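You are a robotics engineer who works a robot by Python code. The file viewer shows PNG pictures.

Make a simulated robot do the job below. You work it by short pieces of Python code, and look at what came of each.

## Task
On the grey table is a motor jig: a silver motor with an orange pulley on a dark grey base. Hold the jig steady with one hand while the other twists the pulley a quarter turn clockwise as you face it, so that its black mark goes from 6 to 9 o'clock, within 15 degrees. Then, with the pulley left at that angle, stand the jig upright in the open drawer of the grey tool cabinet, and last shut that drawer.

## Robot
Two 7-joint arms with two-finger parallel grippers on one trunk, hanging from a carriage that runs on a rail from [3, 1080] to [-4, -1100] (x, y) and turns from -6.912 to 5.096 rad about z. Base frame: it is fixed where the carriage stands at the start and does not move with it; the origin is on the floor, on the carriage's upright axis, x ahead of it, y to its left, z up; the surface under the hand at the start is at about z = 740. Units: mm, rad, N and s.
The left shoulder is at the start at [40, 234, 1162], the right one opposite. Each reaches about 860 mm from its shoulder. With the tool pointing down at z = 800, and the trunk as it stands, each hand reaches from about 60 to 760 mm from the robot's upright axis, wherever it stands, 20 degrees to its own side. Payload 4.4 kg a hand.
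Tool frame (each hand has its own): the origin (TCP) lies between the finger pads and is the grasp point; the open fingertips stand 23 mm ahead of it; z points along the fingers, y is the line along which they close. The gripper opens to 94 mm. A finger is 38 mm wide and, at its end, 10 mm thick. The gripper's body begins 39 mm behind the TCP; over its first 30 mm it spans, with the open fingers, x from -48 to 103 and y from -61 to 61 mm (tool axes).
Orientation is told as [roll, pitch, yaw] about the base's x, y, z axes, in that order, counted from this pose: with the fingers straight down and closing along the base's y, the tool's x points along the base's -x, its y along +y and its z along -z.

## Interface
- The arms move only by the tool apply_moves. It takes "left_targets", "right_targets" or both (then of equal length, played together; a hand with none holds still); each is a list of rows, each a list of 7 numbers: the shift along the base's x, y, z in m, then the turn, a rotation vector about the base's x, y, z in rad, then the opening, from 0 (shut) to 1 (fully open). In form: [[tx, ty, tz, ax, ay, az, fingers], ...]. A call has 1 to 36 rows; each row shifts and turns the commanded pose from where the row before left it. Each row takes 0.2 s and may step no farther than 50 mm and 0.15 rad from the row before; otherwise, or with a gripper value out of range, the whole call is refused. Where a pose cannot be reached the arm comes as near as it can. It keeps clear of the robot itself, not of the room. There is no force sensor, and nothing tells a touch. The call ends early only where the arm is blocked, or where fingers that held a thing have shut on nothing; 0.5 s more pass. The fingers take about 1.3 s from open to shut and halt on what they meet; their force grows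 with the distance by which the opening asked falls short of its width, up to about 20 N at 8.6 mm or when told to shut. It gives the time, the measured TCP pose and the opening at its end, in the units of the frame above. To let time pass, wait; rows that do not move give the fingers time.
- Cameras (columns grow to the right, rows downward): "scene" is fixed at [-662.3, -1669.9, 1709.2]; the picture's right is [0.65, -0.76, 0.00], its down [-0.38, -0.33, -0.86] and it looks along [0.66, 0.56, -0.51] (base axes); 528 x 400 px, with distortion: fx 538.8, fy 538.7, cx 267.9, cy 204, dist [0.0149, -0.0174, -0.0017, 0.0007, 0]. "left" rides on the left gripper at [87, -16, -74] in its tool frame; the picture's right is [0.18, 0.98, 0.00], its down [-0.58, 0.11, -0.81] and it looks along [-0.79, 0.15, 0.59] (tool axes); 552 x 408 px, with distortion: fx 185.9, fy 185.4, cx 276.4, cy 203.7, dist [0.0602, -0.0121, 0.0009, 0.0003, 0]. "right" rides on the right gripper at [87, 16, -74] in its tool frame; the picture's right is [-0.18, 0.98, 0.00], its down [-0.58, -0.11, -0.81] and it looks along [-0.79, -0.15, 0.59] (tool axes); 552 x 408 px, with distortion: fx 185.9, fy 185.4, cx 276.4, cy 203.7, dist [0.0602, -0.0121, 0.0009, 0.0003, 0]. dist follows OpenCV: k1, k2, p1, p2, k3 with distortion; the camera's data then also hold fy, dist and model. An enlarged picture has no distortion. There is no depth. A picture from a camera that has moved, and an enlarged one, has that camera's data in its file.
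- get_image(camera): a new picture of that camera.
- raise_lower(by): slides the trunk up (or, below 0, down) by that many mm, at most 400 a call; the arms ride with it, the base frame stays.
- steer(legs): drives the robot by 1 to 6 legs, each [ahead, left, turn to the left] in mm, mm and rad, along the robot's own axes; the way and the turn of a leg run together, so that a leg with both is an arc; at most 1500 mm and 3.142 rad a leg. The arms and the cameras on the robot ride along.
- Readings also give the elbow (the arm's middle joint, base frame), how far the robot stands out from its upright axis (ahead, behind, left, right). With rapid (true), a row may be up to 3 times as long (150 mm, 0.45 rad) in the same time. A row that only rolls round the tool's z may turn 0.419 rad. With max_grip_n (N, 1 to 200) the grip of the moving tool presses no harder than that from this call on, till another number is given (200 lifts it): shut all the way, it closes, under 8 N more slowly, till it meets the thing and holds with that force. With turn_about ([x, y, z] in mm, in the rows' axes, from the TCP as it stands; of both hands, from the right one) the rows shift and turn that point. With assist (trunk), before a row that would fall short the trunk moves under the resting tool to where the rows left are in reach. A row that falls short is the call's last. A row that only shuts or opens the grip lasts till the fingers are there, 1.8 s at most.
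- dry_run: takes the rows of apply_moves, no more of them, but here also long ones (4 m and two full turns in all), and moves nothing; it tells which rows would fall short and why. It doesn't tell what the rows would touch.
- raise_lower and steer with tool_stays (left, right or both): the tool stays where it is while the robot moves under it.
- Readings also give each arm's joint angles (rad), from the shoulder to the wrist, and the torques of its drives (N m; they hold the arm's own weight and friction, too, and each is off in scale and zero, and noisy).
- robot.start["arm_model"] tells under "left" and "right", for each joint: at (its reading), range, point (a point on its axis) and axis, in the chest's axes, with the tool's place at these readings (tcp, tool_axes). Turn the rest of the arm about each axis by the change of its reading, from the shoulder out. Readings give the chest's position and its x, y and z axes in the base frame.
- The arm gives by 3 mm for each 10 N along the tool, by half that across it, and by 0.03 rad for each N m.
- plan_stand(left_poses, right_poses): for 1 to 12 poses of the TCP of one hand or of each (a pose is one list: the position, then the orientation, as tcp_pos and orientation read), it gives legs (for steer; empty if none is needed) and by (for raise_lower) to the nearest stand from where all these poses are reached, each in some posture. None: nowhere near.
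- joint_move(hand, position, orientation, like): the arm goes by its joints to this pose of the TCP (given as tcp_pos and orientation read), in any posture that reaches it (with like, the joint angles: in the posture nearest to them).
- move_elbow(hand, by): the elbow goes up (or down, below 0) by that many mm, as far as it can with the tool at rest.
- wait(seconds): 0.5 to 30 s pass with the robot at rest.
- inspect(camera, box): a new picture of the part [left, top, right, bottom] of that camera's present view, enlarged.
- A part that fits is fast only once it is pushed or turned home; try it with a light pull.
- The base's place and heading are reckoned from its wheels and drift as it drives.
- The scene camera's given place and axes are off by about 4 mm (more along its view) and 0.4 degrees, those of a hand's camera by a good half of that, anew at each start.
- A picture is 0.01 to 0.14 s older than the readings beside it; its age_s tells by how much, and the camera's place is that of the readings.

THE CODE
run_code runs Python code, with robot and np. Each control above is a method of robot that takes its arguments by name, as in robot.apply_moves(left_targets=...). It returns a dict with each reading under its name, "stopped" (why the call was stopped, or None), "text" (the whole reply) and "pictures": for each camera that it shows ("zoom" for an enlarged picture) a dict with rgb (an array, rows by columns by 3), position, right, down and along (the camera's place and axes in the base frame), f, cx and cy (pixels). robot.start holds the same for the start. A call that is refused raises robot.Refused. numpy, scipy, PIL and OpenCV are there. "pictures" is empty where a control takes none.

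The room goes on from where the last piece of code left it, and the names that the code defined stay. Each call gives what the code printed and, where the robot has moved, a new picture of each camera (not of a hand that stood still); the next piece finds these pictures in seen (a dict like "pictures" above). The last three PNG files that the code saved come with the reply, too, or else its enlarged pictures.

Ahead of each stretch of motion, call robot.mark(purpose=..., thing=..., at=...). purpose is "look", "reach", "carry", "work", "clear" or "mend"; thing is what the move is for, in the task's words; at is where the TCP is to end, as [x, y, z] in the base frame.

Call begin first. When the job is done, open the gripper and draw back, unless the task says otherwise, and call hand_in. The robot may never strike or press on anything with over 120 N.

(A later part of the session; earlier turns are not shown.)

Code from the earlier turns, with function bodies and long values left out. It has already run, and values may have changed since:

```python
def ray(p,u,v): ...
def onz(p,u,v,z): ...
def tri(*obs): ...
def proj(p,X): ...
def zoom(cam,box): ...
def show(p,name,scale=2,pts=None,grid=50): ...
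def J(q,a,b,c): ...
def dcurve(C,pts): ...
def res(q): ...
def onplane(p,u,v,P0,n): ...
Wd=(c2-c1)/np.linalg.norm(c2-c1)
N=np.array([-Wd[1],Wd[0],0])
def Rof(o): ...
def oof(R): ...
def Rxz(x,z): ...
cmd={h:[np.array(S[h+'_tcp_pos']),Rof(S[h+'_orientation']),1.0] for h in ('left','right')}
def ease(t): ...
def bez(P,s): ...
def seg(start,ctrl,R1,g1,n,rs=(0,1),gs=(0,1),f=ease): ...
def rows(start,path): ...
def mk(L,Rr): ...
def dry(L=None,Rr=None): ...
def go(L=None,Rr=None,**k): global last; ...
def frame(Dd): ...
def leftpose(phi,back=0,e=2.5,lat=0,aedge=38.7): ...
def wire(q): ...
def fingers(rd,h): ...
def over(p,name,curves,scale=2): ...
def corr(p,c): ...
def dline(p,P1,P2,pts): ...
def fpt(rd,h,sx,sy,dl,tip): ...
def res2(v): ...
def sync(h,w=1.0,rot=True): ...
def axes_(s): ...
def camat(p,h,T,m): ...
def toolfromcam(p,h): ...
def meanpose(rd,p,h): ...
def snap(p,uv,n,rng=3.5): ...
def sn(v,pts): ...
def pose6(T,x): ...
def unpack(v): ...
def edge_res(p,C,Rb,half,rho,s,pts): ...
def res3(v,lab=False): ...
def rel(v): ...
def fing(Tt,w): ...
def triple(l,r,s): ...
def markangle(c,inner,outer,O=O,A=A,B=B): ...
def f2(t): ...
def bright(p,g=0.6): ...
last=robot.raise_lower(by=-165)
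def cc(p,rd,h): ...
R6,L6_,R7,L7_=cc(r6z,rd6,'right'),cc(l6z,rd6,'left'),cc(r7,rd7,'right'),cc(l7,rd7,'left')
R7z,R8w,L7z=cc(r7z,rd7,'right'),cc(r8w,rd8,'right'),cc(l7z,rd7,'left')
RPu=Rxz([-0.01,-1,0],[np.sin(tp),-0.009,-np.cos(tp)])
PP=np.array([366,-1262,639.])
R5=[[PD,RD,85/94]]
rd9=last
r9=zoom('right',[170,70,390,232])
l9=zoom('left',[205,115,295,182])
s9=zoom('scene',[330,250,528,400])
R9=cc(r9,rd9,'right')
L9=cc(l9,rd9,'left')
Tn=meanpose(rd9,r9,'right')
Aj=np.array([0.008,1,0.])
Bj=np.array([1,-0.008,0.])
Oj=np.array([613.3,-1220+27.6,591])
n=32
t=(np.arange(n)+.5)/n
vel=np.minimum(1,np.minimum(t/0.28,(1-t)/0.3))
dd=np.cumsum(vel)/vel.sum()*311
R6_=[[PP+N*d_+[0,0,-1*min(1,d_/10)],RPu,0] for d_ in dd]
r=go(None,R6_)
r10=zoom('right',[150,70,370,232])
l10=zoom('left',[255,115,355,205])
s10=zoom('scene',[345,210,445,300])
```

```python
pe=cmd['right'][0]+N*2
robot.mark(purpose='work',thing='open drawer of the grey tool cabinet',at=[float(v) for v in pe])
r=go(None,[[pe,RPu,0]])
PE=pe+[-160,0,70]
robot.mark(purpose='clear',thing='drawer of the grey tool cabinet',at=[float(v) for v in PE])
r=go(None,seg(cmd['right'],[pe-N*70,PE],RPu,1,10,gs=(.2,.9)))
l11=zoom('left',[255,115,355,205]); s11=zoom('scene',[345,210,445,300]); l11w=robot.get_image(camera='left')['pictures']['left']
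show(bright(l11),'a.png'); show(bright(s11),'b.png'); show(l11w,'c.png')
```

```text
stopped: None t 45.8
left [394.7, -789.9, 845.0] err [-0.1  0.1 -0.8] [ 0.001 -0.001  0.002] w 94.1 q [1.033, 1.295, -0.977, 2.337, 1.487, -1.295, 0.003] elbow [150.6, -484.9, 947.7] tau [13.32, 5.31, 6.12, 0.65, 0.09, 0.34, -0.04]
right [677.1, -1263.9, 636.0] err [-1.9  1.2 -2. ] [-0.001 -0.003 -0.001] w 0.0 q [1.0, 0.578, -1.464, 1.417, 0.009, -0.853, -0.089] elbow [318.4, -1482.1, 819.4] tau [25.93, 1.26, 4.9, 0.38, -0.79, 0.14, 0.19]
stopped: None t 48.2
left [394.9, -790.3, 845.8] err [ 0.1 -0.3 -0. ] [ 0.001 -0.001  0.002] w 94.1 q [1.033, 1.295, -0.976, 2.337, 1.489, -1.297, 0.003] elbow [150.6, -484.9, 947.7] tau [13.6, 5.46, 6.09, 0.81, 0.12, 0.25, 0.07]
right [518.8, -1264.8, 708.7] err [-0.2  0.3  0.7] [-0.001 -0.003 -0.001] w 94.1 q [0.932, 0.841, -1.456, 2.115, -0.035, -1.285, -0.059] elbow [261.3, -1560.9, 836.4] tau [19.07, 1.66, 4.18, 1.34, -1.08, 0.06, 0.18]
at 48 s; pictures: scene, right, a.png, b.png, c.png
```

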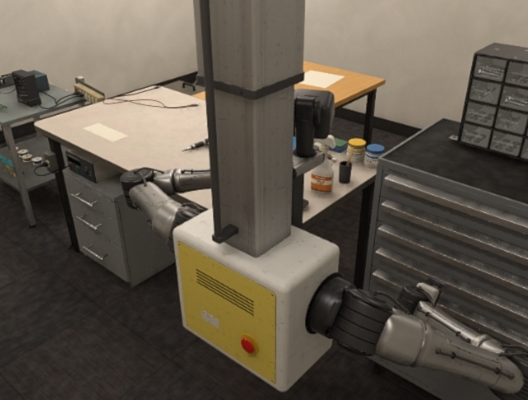

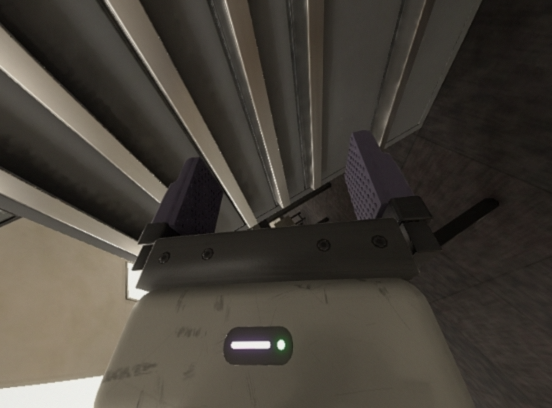

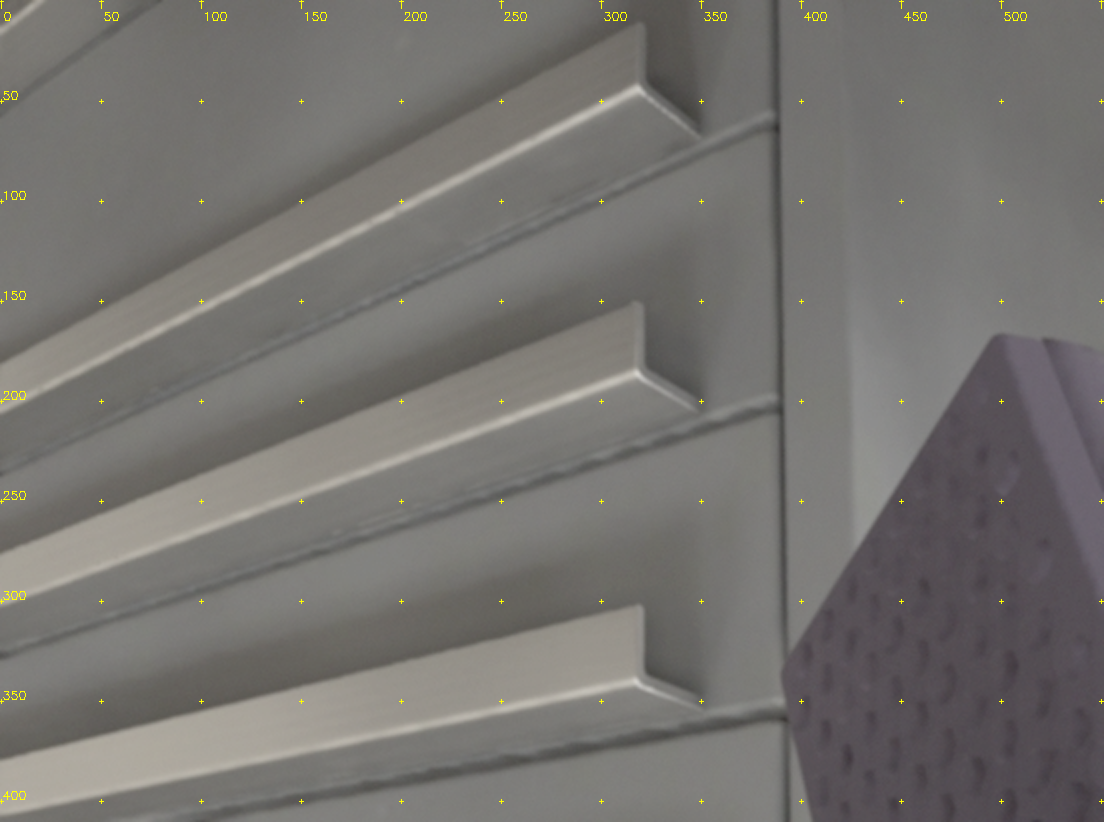

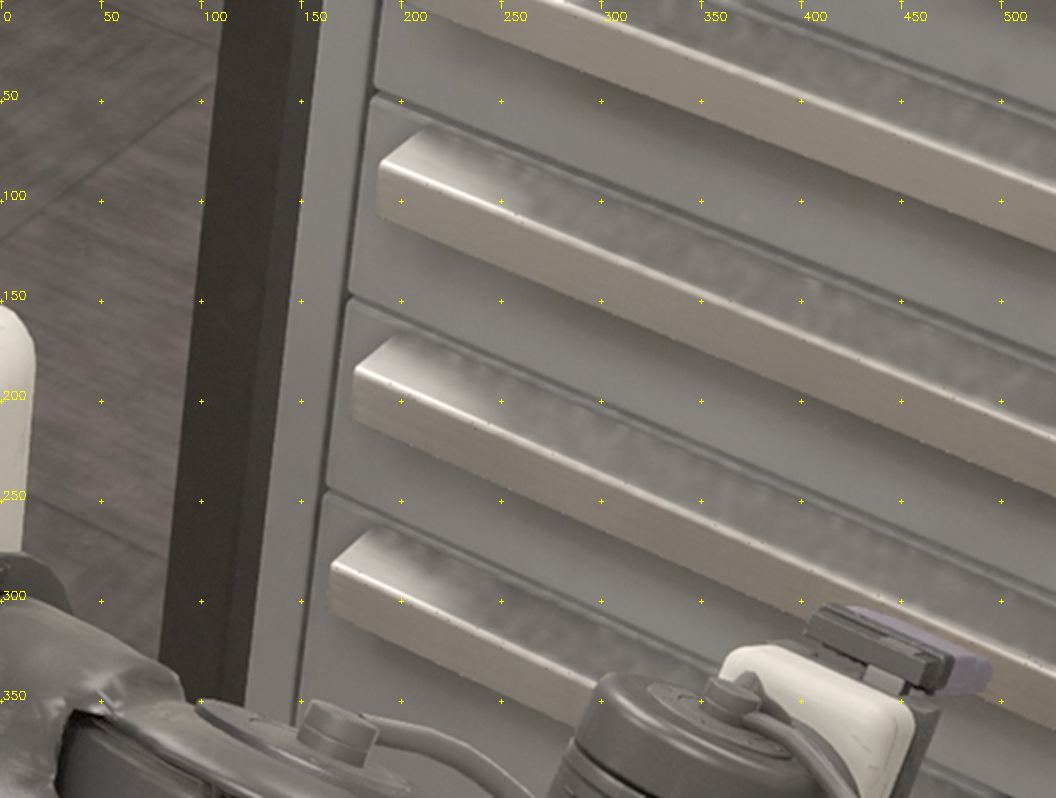

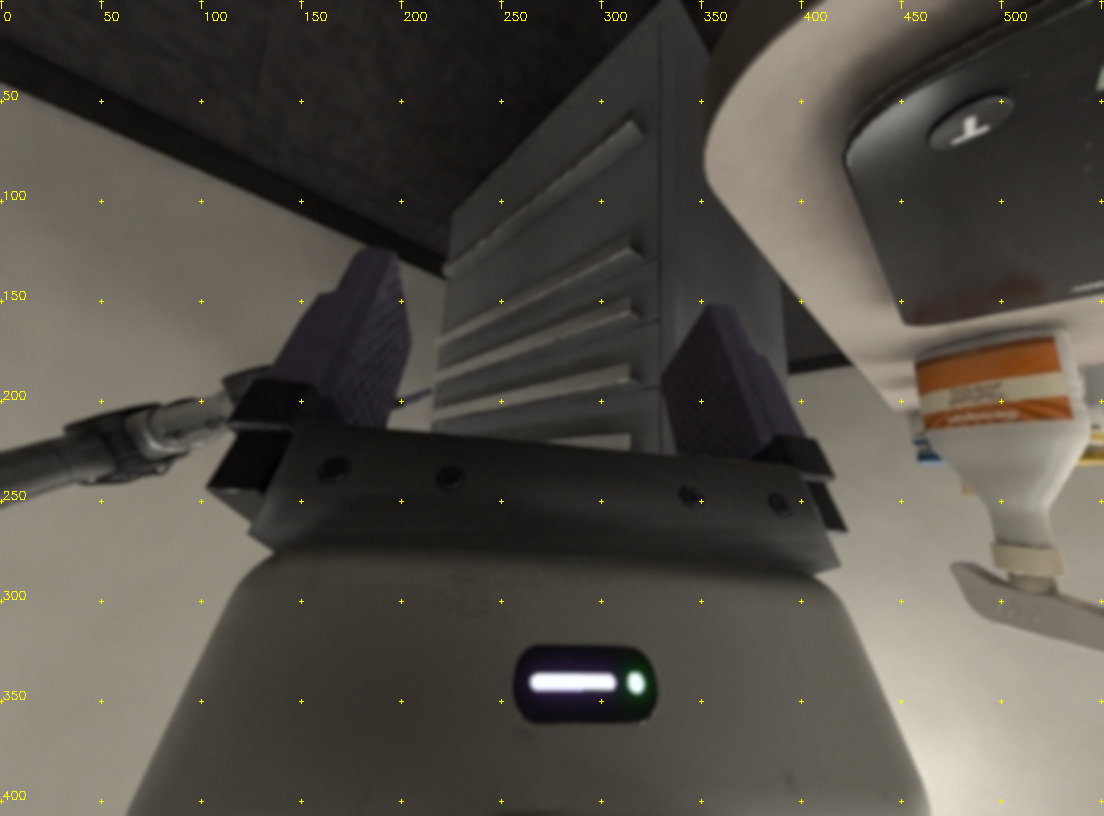

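Request:
hand_in()

```text
Handed in.
```

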